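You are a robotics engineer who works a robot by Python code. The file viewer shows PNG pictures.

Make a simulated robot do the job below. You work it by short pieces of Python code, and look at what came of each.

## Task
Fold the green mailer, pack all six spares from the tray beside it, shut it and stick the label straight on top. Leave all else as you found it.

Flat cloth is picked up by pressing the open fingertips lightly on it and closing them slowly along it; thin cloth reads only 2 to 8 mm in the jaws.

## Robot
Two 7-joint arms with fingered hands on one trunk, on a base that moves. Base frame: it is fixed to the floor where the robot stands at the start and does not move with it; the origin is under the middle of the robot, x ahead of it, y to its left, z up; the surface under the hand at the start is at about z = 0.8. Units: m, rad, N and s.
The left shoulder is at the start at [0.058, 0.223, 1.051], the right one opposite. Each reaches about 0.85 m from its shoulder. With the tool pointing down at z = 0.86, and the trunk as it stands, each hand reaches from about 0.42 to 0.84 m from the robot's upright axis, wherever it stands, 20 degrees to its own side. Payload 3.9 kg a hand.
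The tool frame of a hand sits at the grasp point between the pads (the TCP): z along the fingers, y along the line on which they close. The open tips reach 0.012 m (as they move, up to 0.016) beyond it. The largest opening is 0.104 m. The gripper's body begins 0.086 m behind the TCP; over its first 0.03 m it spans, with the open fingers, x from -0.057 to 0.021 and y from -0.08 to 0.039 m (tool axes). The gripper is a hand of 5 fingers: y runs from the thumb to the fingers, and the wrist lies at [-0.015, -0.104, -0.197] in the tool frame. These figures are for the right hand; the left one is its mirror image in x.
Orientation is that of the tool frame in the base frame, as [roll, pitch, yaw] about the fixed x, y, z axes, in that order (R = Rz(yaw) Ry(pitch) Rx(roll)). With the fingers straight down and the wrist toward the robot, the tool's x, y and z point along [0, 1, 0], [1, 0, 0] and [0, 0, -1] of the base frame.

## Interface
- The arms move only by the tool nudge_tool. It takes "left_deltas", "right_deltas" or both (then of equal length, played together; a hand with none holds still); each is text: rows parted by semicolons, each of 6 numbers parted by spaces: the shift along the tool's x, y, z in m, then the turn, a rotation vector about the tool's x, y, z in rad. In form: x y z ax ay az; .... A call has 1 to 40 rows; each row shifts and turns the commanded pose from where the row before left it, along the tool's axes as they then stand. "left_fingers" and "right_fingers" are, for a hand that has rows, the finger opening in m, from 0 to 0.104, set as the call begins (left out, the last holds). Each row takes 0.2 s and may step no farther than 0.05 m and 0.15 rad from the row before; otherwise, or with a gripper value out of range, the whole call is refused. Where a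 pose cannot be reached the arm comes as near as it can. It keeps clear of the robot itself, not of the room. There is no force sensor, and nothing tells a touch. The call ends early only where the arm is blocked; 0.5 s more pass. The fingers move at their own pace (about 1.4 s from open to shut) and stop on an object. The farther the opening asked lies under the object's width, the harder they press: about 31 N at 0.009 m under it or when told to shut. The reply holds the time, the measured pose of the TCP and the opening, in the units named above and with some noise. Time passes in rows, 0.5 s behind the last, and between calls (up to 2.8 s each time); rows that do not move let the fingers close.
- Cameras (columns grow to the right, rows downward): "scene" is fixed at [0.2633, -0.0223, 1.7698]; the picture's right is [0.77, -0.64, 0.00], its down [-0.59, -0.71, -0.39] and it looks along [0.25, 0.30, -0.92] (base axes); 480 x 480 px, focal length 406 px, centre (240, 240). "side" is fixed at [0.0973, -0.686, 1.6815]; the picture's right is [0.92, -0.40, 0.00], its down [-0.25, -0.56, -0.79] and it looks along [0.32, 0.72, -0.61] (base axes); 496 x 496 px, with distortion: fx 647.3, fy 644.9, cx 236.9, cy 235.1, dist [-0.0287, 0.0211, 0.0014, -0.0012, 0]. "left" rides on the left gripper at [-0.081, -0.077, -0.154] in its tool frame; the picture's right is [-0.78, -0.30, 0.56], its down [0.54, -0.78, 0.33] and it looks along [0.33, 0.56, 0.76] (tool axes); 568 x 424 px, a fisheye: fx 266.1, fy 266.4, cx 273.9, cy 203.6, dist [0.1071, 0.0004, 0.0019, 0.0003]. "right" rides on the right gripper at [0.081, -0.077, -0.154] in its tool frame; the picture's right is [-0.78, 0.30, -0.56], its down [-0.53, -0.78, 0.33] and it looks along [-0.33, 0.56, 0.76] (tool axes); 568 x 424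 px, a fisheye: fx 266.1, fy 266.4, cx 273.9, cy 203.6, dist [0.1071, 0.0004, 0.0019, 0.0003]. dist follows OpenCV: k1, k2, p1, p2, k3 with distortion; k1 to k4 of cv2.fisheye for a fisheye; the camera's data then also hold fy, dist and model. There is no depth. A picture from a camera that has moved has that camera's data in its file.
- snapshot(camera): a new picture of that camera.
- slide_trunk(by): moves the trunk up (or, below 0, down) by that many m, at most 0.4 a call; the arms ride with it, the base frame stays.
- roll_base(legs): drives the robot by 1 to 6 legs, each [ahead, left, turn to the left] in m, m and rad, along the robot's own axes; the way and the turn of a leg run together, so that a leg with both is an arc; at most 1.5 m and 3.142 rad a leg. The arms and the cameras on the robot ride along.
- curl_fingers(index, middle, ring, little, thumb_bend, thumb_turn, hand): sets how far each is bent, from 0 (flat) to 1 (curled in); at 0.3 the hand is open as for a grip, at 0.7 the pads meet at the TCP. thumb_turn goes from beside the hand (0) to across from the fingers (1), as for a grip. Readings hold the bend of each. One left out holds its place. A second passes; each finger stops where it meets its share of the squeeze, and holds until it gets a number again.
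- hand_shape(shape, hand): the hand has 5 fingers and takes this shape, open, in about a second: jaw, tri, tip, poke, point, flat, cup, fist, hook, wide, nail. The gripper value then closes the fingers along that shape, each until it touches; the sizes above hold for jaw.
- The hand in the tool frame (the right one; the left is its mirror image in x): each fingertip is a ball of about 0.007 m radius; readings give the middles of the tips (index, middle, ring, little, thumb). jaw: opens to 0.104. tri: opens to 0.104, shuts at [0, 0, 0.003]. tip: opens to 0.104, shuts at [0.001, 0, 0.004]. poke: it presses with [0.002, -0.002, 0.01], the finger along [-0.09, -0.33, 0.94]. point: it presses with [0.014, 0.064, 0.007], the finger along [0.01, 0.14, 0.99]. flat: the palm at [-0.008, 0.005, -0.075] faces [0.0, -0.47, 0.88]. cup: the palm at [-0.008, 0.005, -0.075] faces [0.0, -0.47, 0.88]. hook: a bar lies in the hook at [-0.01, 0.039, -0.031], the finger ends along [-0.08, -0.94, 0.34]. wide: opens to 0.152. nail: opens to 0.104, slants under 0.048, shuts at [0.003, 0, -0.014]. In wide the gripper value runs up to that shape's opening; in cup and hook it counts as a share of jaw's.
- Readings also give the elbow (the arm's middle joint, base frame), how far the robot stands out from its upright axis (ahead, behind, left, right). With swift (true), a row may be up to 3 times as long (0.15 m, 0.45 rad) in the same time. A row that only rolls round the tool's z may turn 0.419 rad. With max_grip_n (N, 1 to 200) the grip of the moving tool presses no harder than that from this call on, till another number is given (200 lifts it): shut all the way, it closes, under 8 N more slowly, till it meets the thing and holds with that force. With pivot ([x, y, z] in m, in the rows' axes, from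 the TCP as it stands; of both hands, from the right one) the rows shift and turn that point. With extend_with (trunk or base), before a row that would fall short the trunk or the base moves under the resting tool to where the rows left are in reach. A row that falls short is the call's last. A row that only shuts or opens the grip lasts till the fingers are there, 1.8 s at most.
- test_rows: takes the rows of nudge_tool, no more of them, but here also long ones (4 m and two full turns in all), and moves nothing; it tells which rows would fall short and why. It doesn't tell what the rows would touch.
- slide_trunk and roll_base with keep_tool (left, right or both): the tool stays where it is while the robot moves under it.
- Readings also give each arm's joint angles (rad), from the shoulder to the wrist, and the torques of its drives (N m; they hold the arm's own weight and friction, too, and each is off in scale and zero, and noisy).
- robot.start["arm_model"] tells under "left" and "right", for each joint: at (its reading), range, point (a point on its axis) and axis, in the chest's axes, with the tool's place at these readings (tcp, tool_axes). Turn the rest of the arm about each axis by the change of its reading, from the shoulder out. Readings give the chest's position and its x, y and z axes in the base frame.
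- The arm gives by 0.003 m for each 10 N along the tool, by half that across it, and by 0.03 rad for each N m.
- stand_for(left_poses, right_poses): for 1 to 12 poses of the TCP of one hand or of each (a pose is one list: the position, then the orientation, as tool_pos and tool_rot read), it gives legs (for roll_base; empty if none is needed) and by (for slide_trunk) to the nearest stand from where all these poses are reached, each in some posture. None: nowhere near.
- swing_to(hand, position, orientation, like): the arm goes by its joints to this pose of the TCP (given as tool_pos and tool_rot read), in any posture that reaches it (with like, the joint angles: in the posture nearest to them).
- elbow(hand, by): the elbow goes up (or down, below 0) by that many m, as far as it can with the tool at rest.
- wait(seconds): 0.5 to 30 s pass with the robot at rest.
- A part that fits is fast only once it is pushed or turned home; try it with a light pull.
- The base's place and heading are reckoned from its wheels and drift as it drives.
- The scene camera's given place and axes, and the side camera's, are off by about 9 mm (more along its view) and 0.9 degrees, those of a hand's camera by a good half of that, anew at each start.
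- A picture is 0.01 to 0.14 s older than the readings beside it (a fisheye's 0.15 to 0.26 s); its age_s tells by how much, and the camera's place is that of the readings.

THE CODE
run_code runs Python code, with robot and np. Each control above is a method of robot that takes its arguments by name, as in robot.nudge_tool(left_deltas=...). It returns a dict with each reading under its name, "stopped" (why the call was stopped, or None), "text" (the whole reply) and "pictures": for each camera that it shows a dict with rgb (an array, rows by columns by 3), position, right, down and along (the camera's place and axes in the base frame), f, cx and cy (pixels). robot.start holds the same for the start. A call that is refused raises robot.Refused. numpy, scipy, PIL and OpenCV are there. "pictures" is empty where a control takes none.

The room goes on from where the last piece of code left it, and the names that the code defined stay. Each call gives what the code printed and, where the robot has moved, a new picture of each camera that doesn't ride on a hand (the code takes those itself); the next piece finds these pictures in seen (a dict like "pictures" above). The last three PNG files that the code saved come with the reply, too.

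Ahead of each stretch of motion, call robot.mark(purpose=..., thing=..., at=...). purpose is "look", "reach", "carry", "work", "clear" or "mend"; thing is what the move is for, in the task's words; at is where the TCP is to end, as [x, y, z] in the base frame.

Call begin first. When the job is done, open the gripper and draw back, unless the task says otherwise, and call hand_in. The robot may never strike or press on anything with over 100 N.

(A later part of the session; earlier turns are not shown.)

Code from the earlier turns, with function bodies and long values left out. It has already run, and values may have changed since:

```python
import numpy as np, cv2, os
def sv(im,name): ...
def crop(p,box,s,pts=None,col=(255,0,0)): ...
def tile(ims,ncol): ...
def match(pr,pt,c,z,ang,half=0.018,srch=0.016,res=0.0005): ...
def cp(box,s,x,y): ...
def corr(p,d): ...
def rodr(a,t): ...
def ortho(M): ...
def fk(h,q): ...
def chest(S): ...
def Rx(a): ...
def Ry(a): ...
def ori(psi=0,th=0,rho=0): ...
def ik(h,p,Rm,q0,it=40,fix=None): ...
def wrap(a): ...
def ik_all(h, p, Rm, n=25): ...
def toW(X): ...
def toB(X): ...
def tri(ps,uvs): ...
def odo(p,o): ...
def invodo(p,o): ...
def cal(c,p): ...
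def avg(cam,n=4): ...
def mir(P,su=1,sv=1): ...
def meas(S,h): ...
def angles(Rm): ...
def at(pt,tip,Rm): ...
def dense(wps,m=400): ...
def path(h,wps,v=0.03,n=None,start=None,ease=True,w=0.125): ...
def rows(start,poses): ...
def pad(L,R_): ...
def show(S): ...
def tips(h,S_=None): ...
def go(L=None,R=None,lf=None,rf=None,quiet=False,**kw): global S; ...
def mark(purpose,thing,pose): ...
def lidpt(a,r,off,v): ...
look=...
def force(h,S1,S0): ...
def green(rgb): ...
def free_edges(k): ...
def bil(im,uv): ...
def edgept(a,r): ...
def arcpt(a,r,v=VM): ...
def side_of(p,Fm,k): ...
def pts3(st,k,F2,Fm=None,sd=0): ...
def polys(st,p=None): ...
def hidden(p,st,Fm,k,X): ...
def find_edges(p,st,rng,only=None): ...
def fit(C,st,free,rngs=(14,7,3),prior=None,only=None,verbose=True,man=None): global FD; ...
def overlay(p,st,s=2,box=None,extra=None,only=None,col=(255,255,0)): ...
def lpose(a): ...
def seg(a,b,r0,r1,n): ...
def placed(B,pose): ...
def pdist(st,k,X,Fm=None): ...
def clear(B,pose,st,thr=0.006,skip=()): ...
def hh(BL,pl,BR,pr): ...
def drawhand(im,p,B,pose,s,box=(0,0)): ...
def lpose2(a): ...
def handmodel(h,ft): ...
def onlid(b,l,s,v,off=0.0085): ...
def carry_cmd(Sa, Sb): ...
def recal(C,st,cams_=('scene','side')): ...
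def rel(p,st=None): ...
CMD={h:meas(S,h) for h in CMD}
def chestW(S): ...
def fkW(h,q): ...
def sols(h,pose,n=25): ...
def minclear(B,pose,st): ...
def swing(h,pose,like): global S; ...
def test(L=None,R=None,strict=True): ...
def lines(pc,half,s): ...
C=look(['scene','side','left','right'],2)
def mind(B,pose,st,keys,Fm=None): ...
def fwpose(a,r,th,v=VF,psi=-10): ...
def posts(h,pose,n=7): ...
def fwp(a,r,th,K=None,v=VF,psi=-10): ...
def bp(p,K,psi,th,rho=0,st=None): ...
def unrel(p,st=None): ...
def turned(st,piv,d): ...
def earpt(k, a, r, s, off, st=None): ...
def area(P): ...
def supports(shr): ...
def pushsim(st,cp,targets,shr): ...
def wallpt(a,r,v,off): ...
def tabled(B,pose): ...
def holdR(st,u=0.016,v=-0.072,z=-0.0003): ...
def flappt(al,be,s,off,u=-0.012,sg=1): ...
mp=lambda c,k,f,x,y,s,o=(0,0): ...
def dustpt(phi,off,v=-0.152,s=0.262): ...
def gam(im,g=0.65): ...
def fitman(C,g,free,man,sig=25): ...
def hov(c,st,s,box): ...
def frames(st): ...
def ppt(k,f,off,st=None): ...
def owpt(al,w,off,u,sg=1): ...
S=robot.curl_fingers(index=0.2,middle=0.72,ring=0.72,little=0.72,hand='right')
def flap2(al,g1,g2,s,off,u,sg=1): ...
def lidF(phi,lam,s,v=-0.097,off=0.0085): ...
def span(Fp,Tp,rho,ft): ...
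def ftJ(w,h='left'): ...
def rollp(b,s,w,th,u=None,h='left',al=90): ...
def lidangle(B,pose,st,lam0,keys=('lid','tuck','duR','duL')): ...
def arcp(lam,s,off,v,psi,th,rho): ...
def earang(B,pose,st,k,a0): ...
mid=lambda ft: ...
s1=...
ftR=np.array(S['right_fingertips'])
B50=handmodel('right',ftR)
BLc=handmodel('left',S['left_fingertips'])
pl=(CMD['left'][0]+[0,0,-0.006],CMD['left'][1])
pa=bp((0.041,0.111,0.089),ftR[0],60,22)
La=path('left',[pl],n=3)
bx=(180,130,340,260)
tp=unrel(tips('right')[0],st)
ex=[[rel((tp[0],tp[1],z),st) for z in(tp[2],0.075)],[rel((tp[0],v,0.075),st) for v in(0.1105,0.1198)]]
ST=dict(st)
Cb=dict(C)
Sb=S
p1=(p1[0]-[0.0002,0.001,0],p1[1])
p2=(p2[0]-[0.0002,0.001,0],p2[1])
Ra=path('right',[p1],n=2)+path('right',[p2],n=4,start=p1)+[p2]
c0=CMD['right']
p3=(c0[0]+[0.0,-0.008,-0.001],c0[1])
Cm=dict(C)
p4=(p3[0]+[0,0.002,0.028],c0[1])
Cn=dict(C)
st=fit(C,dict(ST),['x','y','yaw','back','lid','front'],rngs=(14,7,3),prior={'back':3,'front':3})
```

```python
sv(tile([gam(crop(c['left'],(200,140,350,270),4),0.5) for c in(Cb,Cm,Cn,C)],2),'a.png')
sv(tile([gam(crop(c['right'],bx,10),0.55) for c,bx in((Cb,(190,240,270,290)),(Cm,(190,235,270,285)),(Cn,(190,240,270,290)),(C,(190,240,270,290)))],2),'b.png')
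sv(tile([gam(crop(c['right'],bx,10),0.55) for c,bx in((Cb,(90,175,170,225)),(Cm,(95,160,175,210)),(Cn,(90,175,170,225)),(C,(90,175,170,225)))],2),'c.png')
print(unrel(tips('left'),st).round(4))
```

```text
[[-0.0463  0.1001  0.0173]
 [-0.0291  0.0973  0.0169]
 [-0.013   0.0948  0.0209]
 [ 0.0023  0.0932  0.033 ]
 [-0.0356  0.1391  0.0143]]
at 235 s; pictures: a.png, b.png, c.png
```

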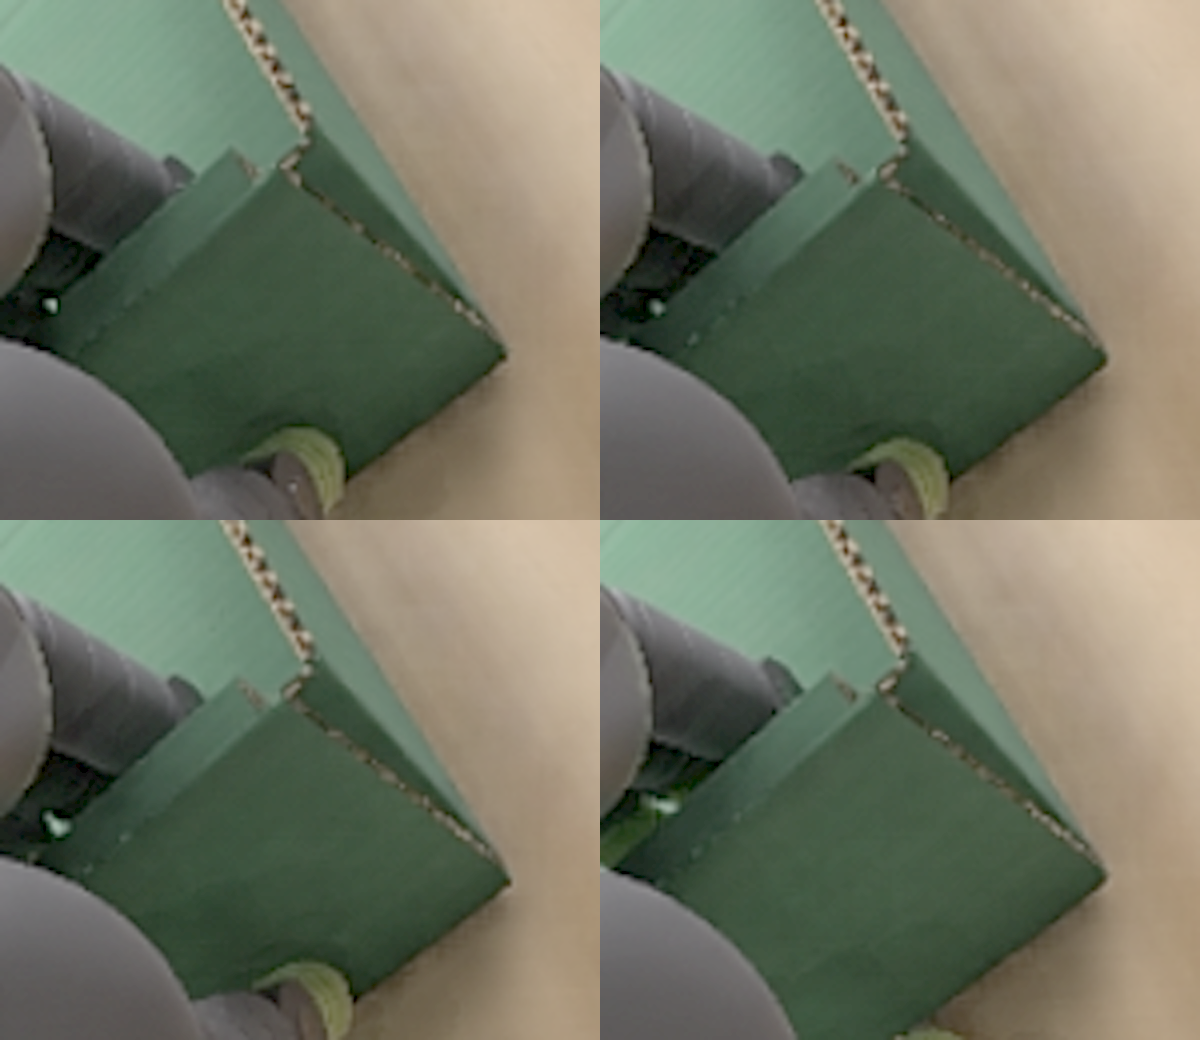

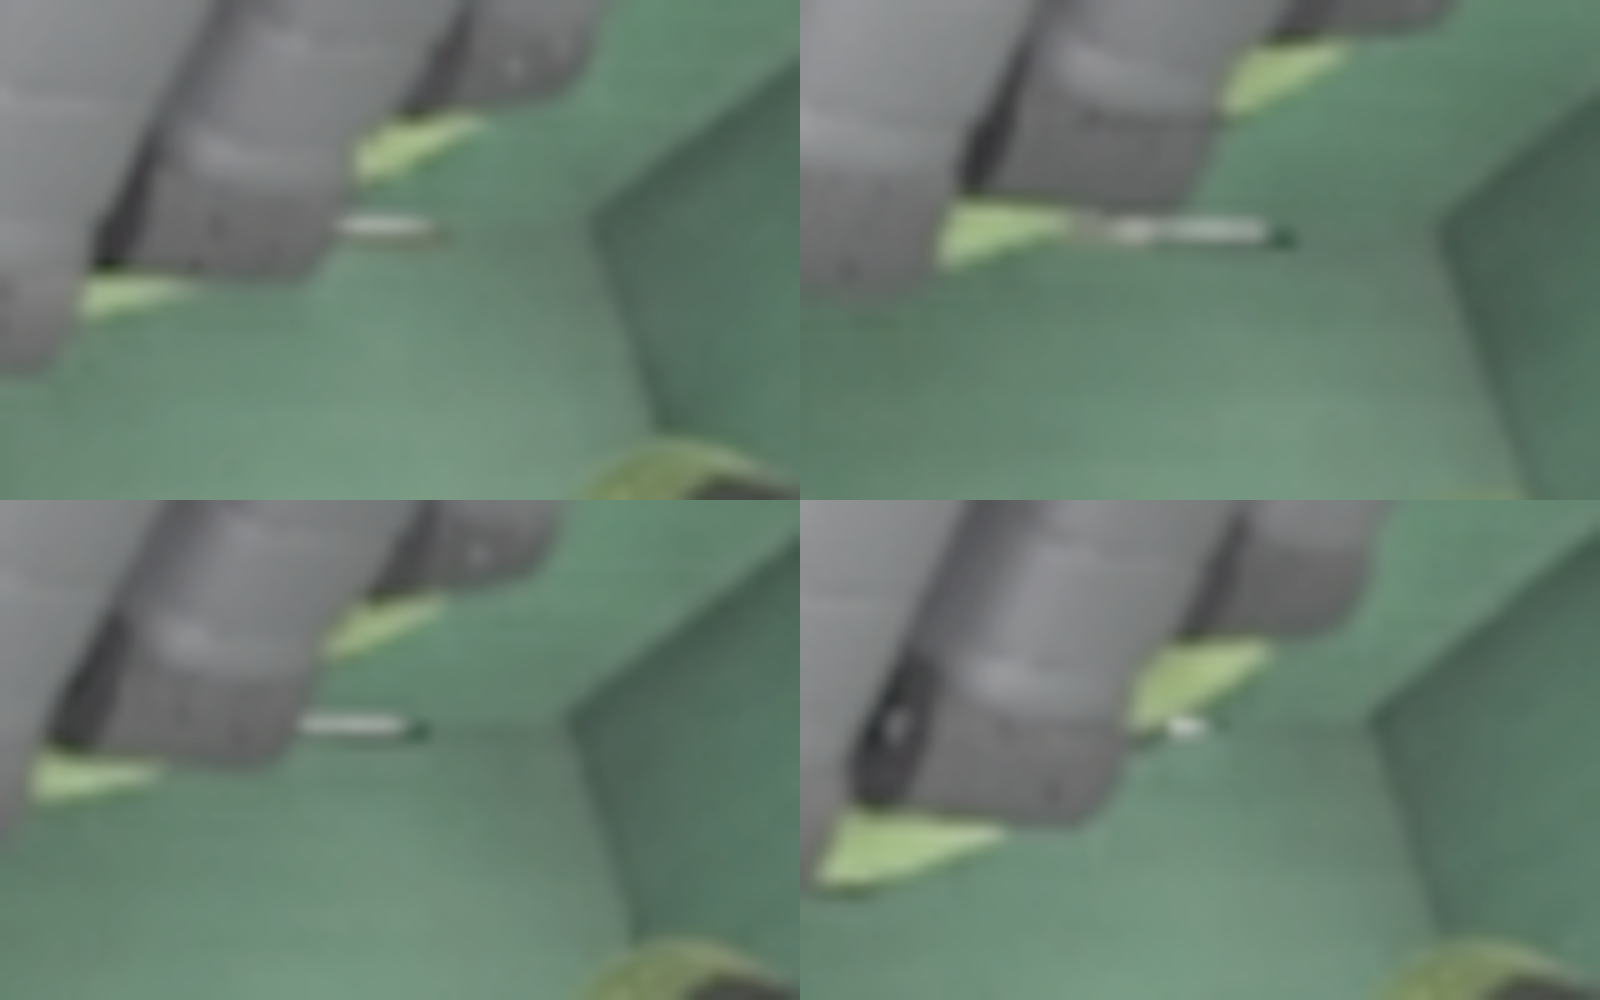

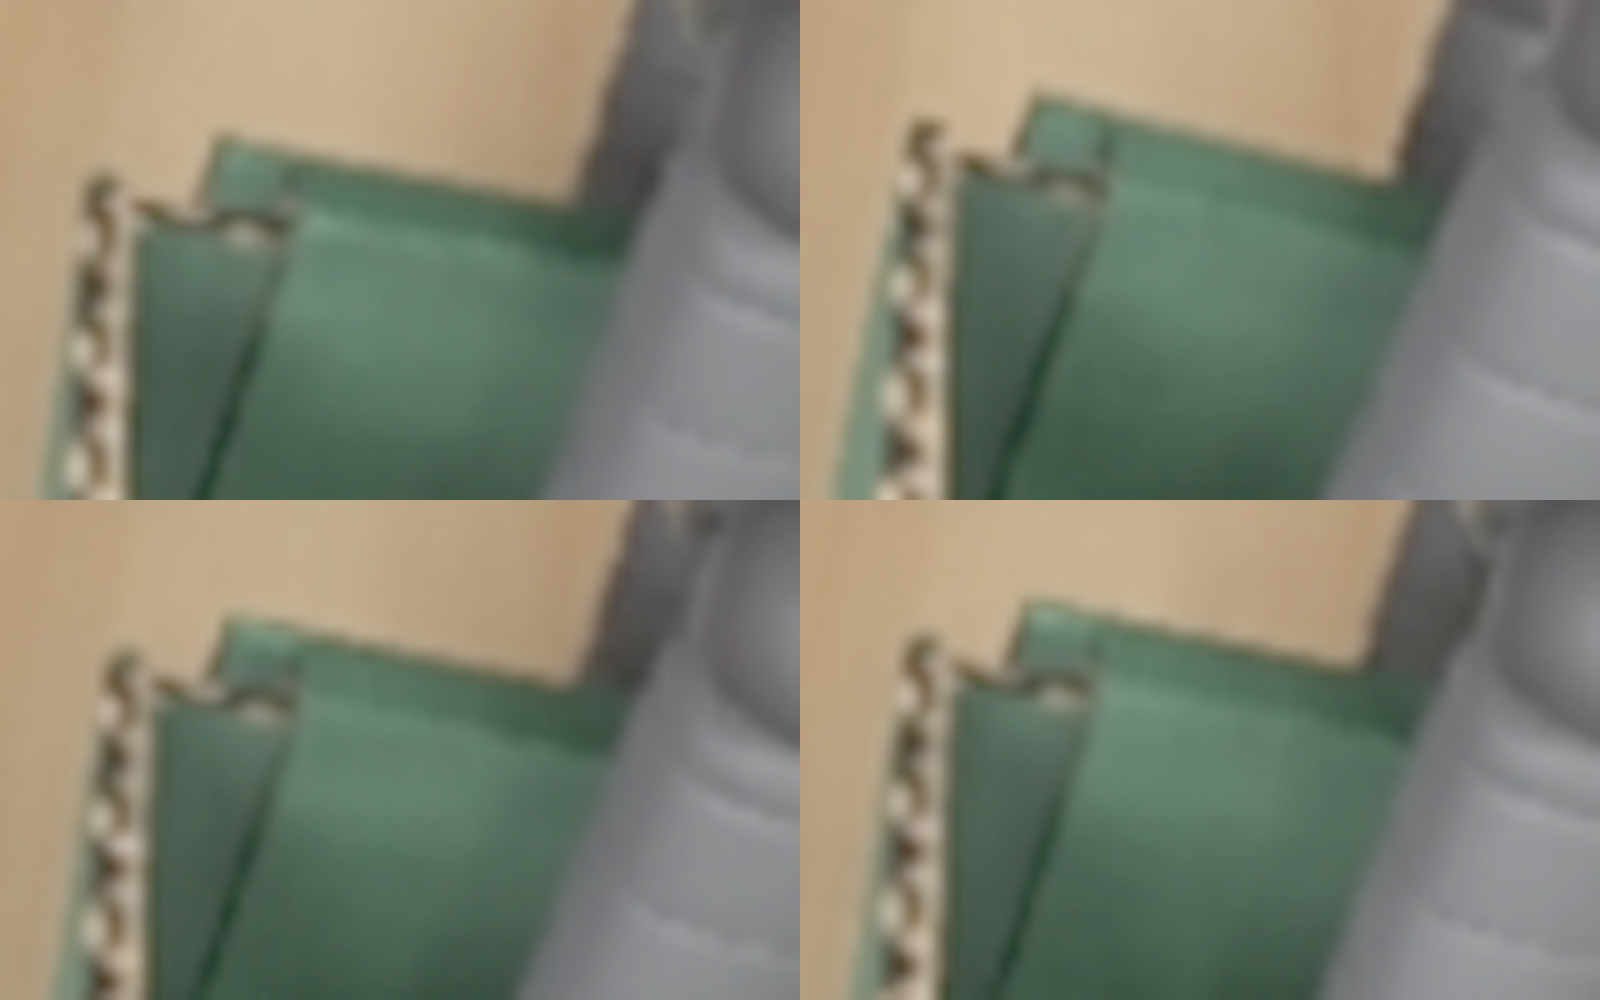

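```python
ST=dict(st,feR=0,beR=0,duR=46)
ftR=np.array(S['right_fingertips']); B50=handmodel('right',ftR); IRt=ftR[0]; TRt=ftR[4]
pe0=bp(earpt('beR',0,0.048,0.04,0.013),IRt,0,8,38)
wA=[bp((0.02,0.04,0.145),IRt,48,20,8),bp((0.02,-0.09,0.15),IRt,22,14,24),bp((0.06,-0.19,0.125),IRt,4,9,36),bp((0.096,-0.185,0.085),IRt,0,8,38),pe0]
Ra=path('right',wA,v=0.04)
print(len(Ra),[clear(B50,p,ST,0.008) for p in Ra])
arc=[bp(earpt('beR',a,r,0.04,0.009),IRt,0,8,38) for a,r in[(8,.049),(25,.05),(45,.05),(65,.05),(85,.05),(105,.05),(122,.05),(134,.05)]]
for p,a in zip(arc,(8,25,45,65,85,105,122,134)): print(a,earang(B50,p,ST,'beR',a-6),clear(B50,p,dict(ST,beR=a),0.006,skip=('beR',)))
pl1=bp((-0.008,0.1175,0.038),(0,0,0.003),-95,8); pl2=(pl1[0]+[0,0,-0.008],pl1[1])
B26=handmodel('left',S['left_fingertips'])
La=[CMD['left']]*4+path('left',[pl1],v=0.012); print([clear(B26,p,ST,0.003) for p in La[4:]],[hh(B26,l,B50,r)[0] for l,r in zip(La,Ra)])
test(L=La+[La[-1]]*(len(Ra)-len(La))+[pl2],R=Ra+arc)
```

```text
14 [[], [], [], [], [], [], [], [], [], [], [], [], ['index_tip/beR 4', 'middle_tip/beR 6'], ['index_tip/beR 4', 'middle_tip/beR 6']]
8 (8, (0.0002, 'index_tip', 'beR')) []
25 (25, (0.0002, 'index_tip', 'beR')) []
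45 (45, (0.0002, 'index_tip', 'beR')) []
65 (65, (0.0002, 'index_tip', 'beR')) []
85 (85, (0.0002, 'index_tip', 'beR')) []
105 (105, (0.0002, 'index_tip', 'beR')) []
122 (123, (-0.0001, 'index', 'beR')) []
134 (138, (-0.0003, 'index', 'beR')) []
[[], [], [], [], [], []] [0.013, 0.023, 0.053, 0.082, 0.111, 0.139, 0.164, 0.194, 0.227, 0.253]
at 235 s; pictures: scene, side
```

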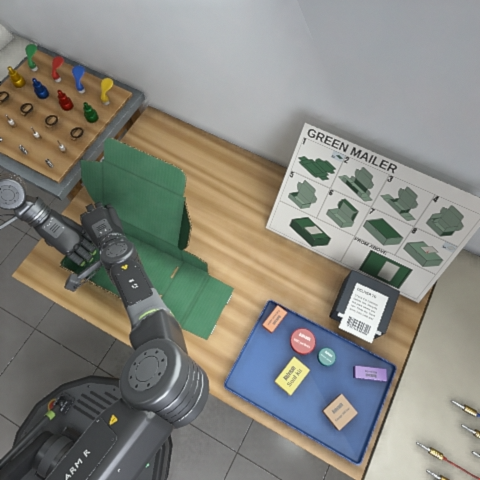

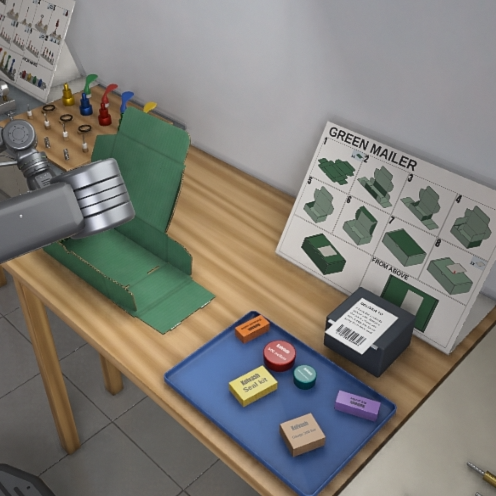

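```python
pl1=bp((-0.008,0.1155,0.038),(0,0,0.003),-93,8); pl2=bp((-0.008,0.1165,0.030),(0,0,0.003),-93,8)
La=[CMD['left']]*3+path('left',[pl1],v=0.010); Ra=path('right',wA[:4],v=0.04)
test(L=La,R=Ra); mark('reach','green mailer',Ra[-1]); go(L=La,R=Ra,quiet=True)
mark('reach','green mailer',pl2); go(L=[pl1]*3+path('left',[pl2],n=2,start=pl1),lf=0.0,max_grip_n=18)
look(n=4); st=fit(C,dict(ST),['x','y','yaw','back','lid','front','feR','beR'],rngs=(14,7,3),prior={'back':3,'front':3})
print(unrel(tips('left'),st).round(3))
sv(hov('right',st,2,None),'b.png'); sv(tile([hov('side',st,3,(20,90,300,350)),hov('scene',st,3,(30,110,310,390))],2),'c.png')
```

```text
t 240.6 stopped None chest [-0.571  0.014  0.389] [-0.305, 0.086]
left [-0.0348  0.1612  0.0399] [-91.5   8.2   0.3] err mm [ 0.9 -0.2  6.9] mrad [-4. -5. -8.] w 0.0044 jaw [0.68, 0.7, 0.7, 0.71, 0.67, 1.0] 
   q [0.962, 0.576, -0.944, 1.194, 1.742, -1.285, -1.269] tau [11.54, 3.27, 3.12, 0.69, -0.79, 0.56, -0.11] elb [-0.3   0.4   0.23]
right [ 0.0444 -0.1436  0.0796] [ 2.3  7.7 37.8] err mm [-1.3  0.9 -0.2] mrad [-3.  4.  6.] w 0.0508 wide [0.5, 0.5, 0.5, 0.5, 0.51, 1.0] 
   q [1.585, 0.792, -2.128, 1.473, 0.639, -0.016, 1.799] tau [18.77, -0.16, 5.44, -0.67, -0.01, 0.74, 0.04] elb [-0.29 -0.43  0.37]
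fit {'left': 115, 'right': 114, 'scene': 124, 'side': 141} med 0.32 x=-13.7(0.5) y=47.0(0.4) yaw=7.3(0.1) back=83.4(0.4) lid=-20.7(0.5) front=85.7(0.4) feR=1.4(0.5) beR=-1.2(0.8)
[[-0.012  0.107  0.037]
 [ 0.002  0.106  0.039]
 [ 0.02   0.106  0.039]
 [ 0.036  0.107  0.053]
 [-0.006  0.125  0.036]]
at 241 s; pictures: scene, side, b.png, c.png
```

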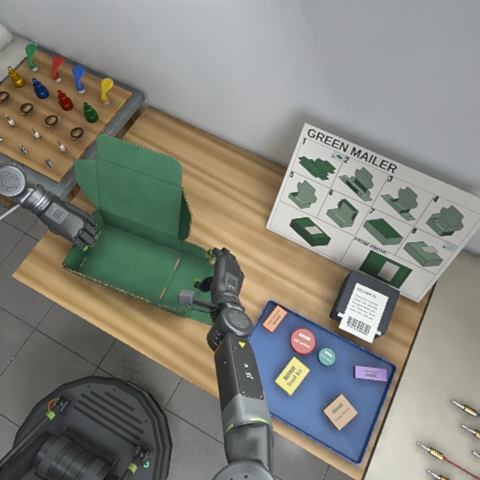

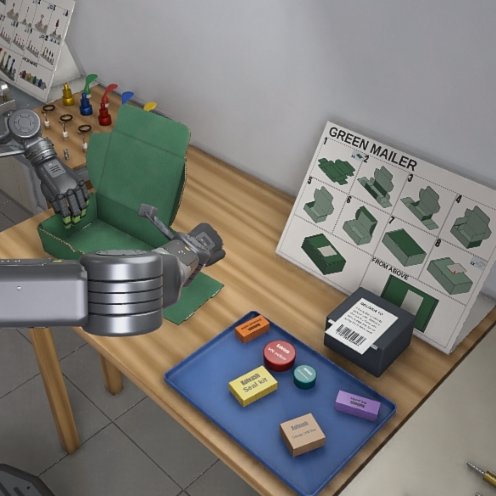

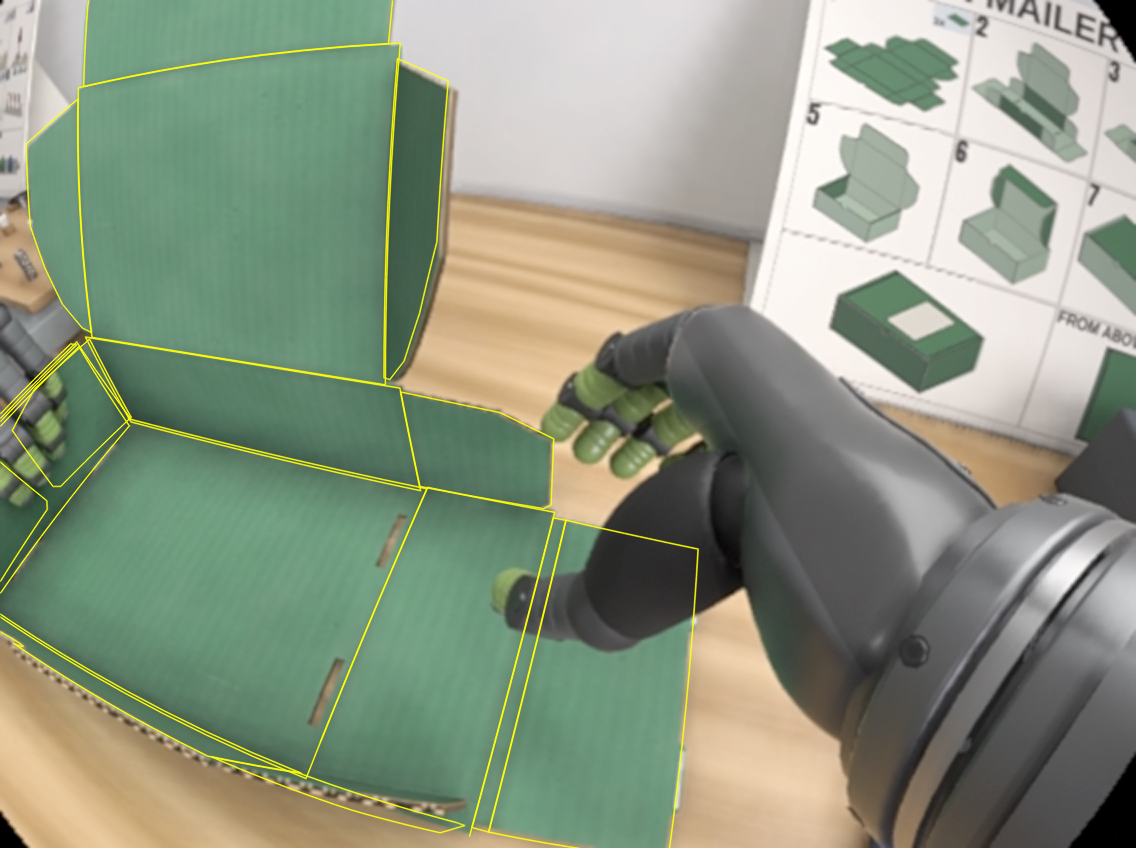

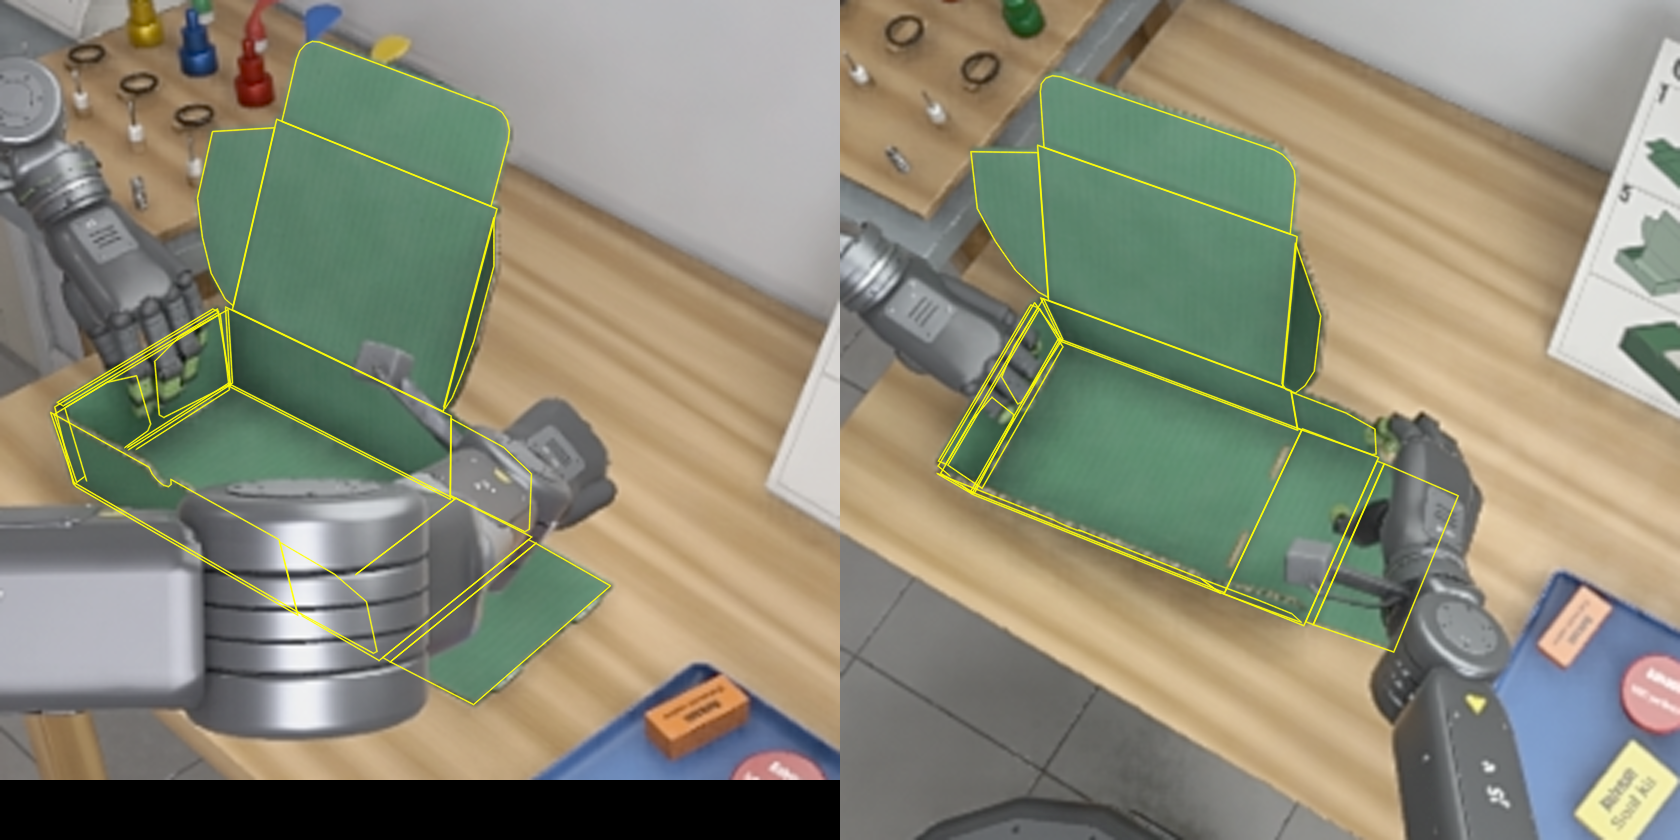

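```python
ST=dict(st,feR=3,beR=0)
PS=-4
wA=[bp((0.095,-0.186,0.078),IRt,PS,8,38),bp((0.098,-0.176,0.052),IRt,PS,8,38),bp(earpt('beR',0,0.049,0.04,0.011),IRt,PS,8,38)]
angs=[(8,.049),(25,.05),(45,.05),(65,.05),(85,.05),(105,.05),(121,.05),(132,.05)]
arc=[bp(earpt('beR',a,r,0.04,0.009),IRt,PS,8,38) for a,r in angs]
Ra=path('right',wA+arc,v=0.017)
a=0
for p in Ra:
    a,m=earang(B50,p,ST,'beR',a); print(a,m[0],clear(B50,p,dict(ST,beR=a),0.005,skip=('beR',)),end=' ')
test(R=Ra); mark('work','green mailer',Ra[-1]); go(R=Ra)
look(n=4); st=fit(C,dict(ST,beR=133),['x','y','yaw','back','lid','front','feR','beR'],rngs=(14,7,3),prior={'back':3,'front':3})
sv(hov('right',st,2,None),'b.png'); sv(tile([hov('side',st,3,(20,90,300,350)),hov('scene',st,3,(30,110,310,390))],2),'c.png')
```

```text
0 0.0213 [] 0 0.0172 [] 0 0.0102 [] 0 0.0054 [] 0 0.0066 [] 2 -0.0005 [] 21 0.0 [] 39 -0.0 [] 57 -0.0002 [] 75 -0.0003 [] 93 -0.0005 [] 112 0.0002 [] 126 -0.0004 [] 134 -0.0005 [] t 244.7 stopped None chest [-0.571  0.015  0.389] [-0.305, 0.086]
left [-0.0344  0.1611  0.0397] [-91.4   8.3   0.3] err mm [ 1.3 -0.2  6.7] mrad [-5. -6. -5.] w 0.0044 jaw [0.68, 0.7, 0.7, 0.71, 0.67, 1.0] 
   q [0.962, 0.576, -0.944, 1.194, 1.74, -1.283, -1.267] tau [11.26, 4.1, 3.4, 1.37, -0.61, 0.37, -0.08] elb [-0.3   0.4   0.23]
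right [ 0.0011 -0.0423  0.04  ] [ 3.2  7.8 38. ] err mm [-1.5  1.8  0.3] mrad [-0.  3. -2.] w 0.0513 wide [0.5, 0.5, 0.5, 0.5, 0.51, 1.0] 
   q [1.197, 0.71, -1.684, 1.592, 0.429, -0.332, 1.752] tau [18.31, 1.0, 6.22, 1.52, -0.3, 0.76, -0.03] elb [-0.29 -0.4   0.28]
fit {'left': 83, 'right': 83, 'scene': 141, 'side': 148} med 0.33 x=-13.0(0.5) y=45.2(0.5) yaw=7.0(0.1) back=83.7(0.4) lid=-21.1(0.5) front=85.3(0.4) feR=2.5(0.4) beR=131.1(1.0)
at 245 s; pictures: scene, side, b.png, c.png
```

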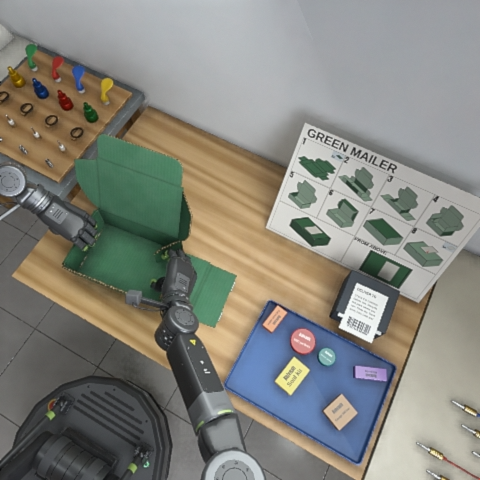

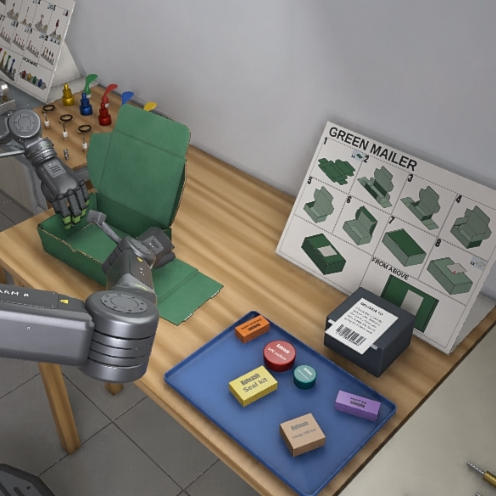

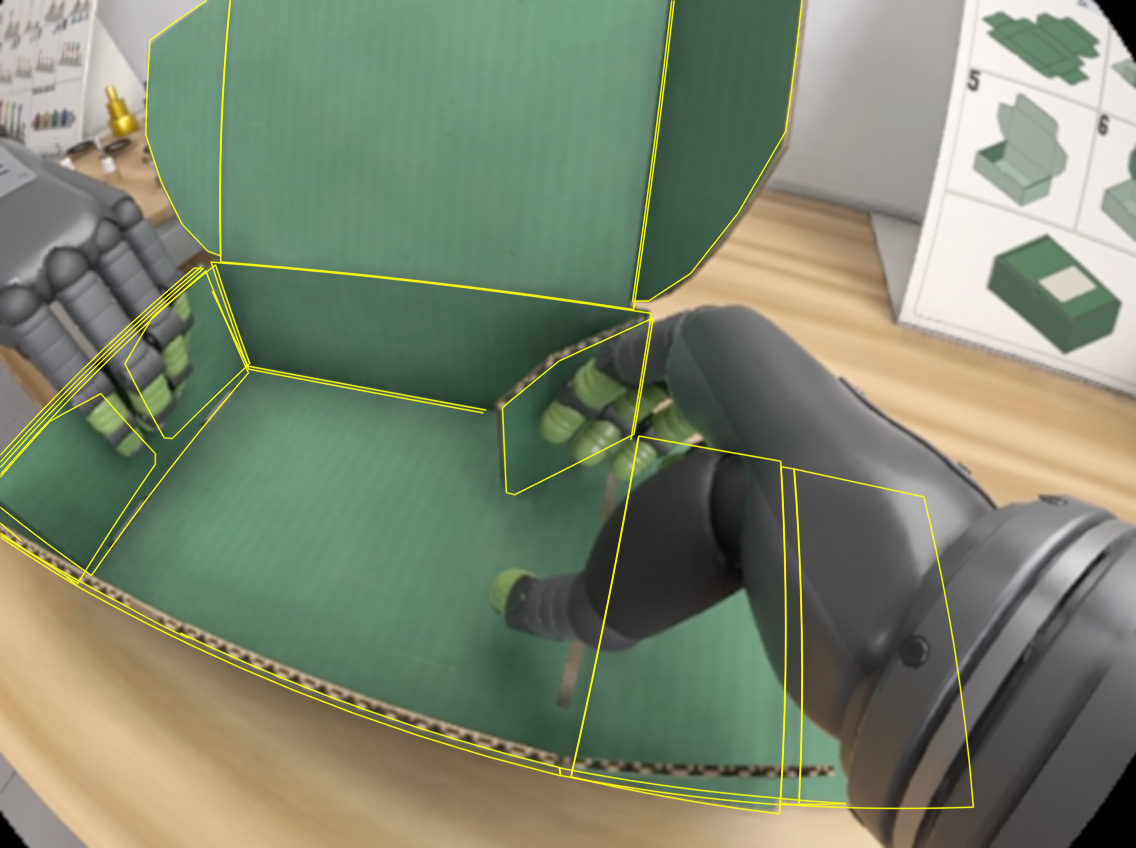

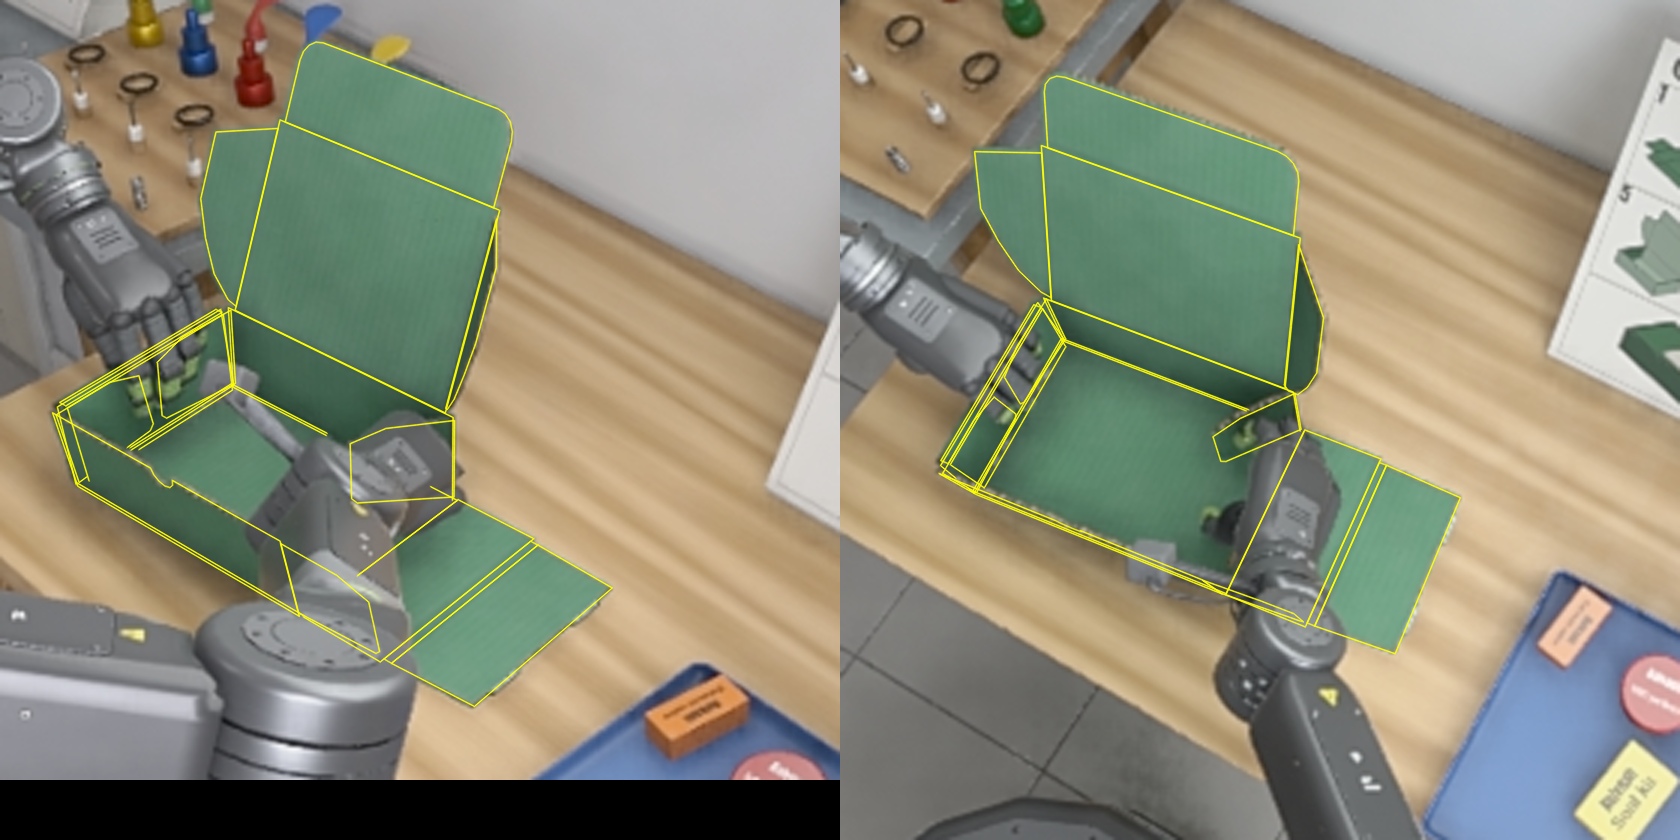

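```python
ST=dict(st,feR=8,beR=66)
bk=[bp(earpt('beR',a,0.05,0.04,0.009),IRt,PS,8,38) for a in(136,)]
wB=[bp(earpt('beR',a,0.05,0.042,0.010),IRt,PS,8,37) for a in(110,80)]+[bp((0.035,-0.165,0.062),IRt,2,11,32),bp((-0.06,-0.195,0.088),TRt,22,19,16),bp((-0.098,-0.178,0.082),TRt,36,24,6),bp((-0.098,-0.166,0.052),TRt,38,25,4),bp(earpt('feR',6,0.048,0.042,0.012),TRt,38,25,4)]
Rb=bk+path('right',wB,v=0.028,start=bk[-1])
print([clear(B50,p,ST,0.005) for p in Rb[3:]])
arc=[bp(earpt('feR',a,0.048,0.042,0.0098),TRt,ps,25,3) for a,ps in[(15,39),(30,41),(50,44),(70,48),(90,52),(108,56),(123,59),(134,61)]]
Rc=path('right',arc,v=0.016,start=Rb[-1]); a=5
for p in Rc:
    a,m=earang(B50,p,ST,'feR',a); print(a,m,clear(B50,p,dict(ST,feR=a),0.005,skip=('feR',)))
test(R=Rb+Rc)
```

```text
[['index_tip/beR -8', 'index/beR 0', 'middle_tip/beR 5'], [], [], [], [], [], [], [], [], [], ['thumb_tip/feR 4']]
9 (0.0002, 'thumb_tip', 'feR') []
21 (-0.0005, 'thumb_tip', 'feR') []
38 (-0.0003, 'thumb_tip', 'feR') []
55 (0.0001, 'thumb_tip', 'feR') []
71 (0.0001, 'thumb_tip', 'feR') []
87 (0.0003, 'thumb_tip', 'feR') []
102 (0.0001, 'thumb_tip', 'feR') []
117 (0.0001, 'thumb_tip', 'feR') []
128 (-0.0001, 'thumb_tip', 'feR') []
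133 (-0.0003, 'thumb_tip', 'feR') []
at 245 s; pictures: scene, side
```

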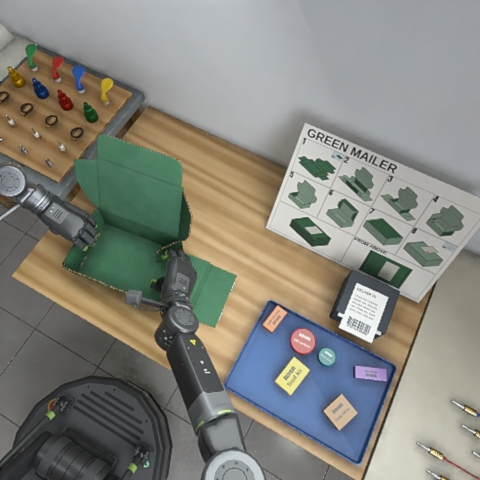

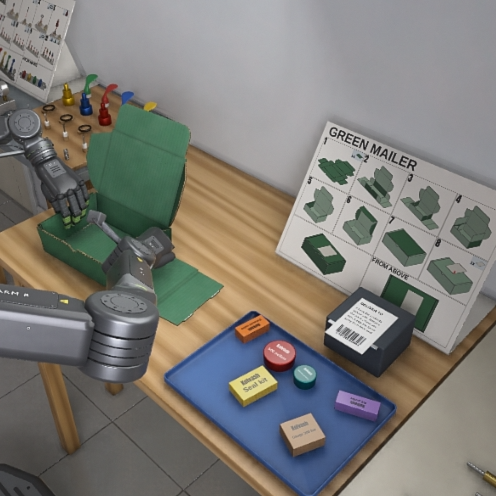

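```python
mark('work','green mailer',Rc[-1]); go(R=[bk[0]]+Rb+Rc)
look(n=4); st=fit(C,dict(ST,feR=132),['x','y','yaw','back','lid','front','feR','beR'],rngs=(14,7,3),prior={'back':3,'front':3})
sv(hov('right',st,2,None),'b.png'); sv(hov('left',st,2,None),'a.png'); sv(tile([hov('side',st,3,(20,90,300,350)),hov('scene',st,3,(30,110,310,390))],2),'c.png')
```

```text
t 250.4 stopped None chest [-0.571  0.015  0.389] [-0.305, 0.086]
left [-0.0342  0.1613  0.0396] [-91.2   8.2   0.3] err mm [ 1.5 -0.1  6.6] mrad [-3. -6. -3.] w 0.003 jaw [0.68, 0.7, 0.71, 0.71, 0.67, 1.0] 
   q [0.962, 0.574, -0.944, 1.194, 1.74, -1.283, -1.265] tau [11.19, 3.99, 3.46, 1.15, -0.65, 0.4, -0.19] elb [-0.3   0.4   0.23]
right [-0.0297 -0.0186  0.0621] [68.1 24.8  3. ] err mm [-0.4  1.4 -0.6] mrad [-3.  2.  1.] w 0.0511 wide [0.5, 0.5, 0.5, 0.5, 0.52, 1.0] 
   q [1.524, 0.609, -2.082, 1.466, 0.119, 0.309, 1.318] tau [18.55, -0.93, 6.34, 0.54, 0.37, 0.54, 0.14] elb [-0.25 -0.38  0.36]
fit {'left': 60, 'right': 138, 'scene': 149, 'side': 152} med 0.34 x=-11.0(0.5) y=47.2(0.5) yaw=7.7(0.1) back=83.9(0.4) lid=-21.3(0.5) front=84.6(0.3) feR=133.1(1.5) beR=70.8(0.5)
at 250 s; pictures: scene, side, b.png, a.png, c.png
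```

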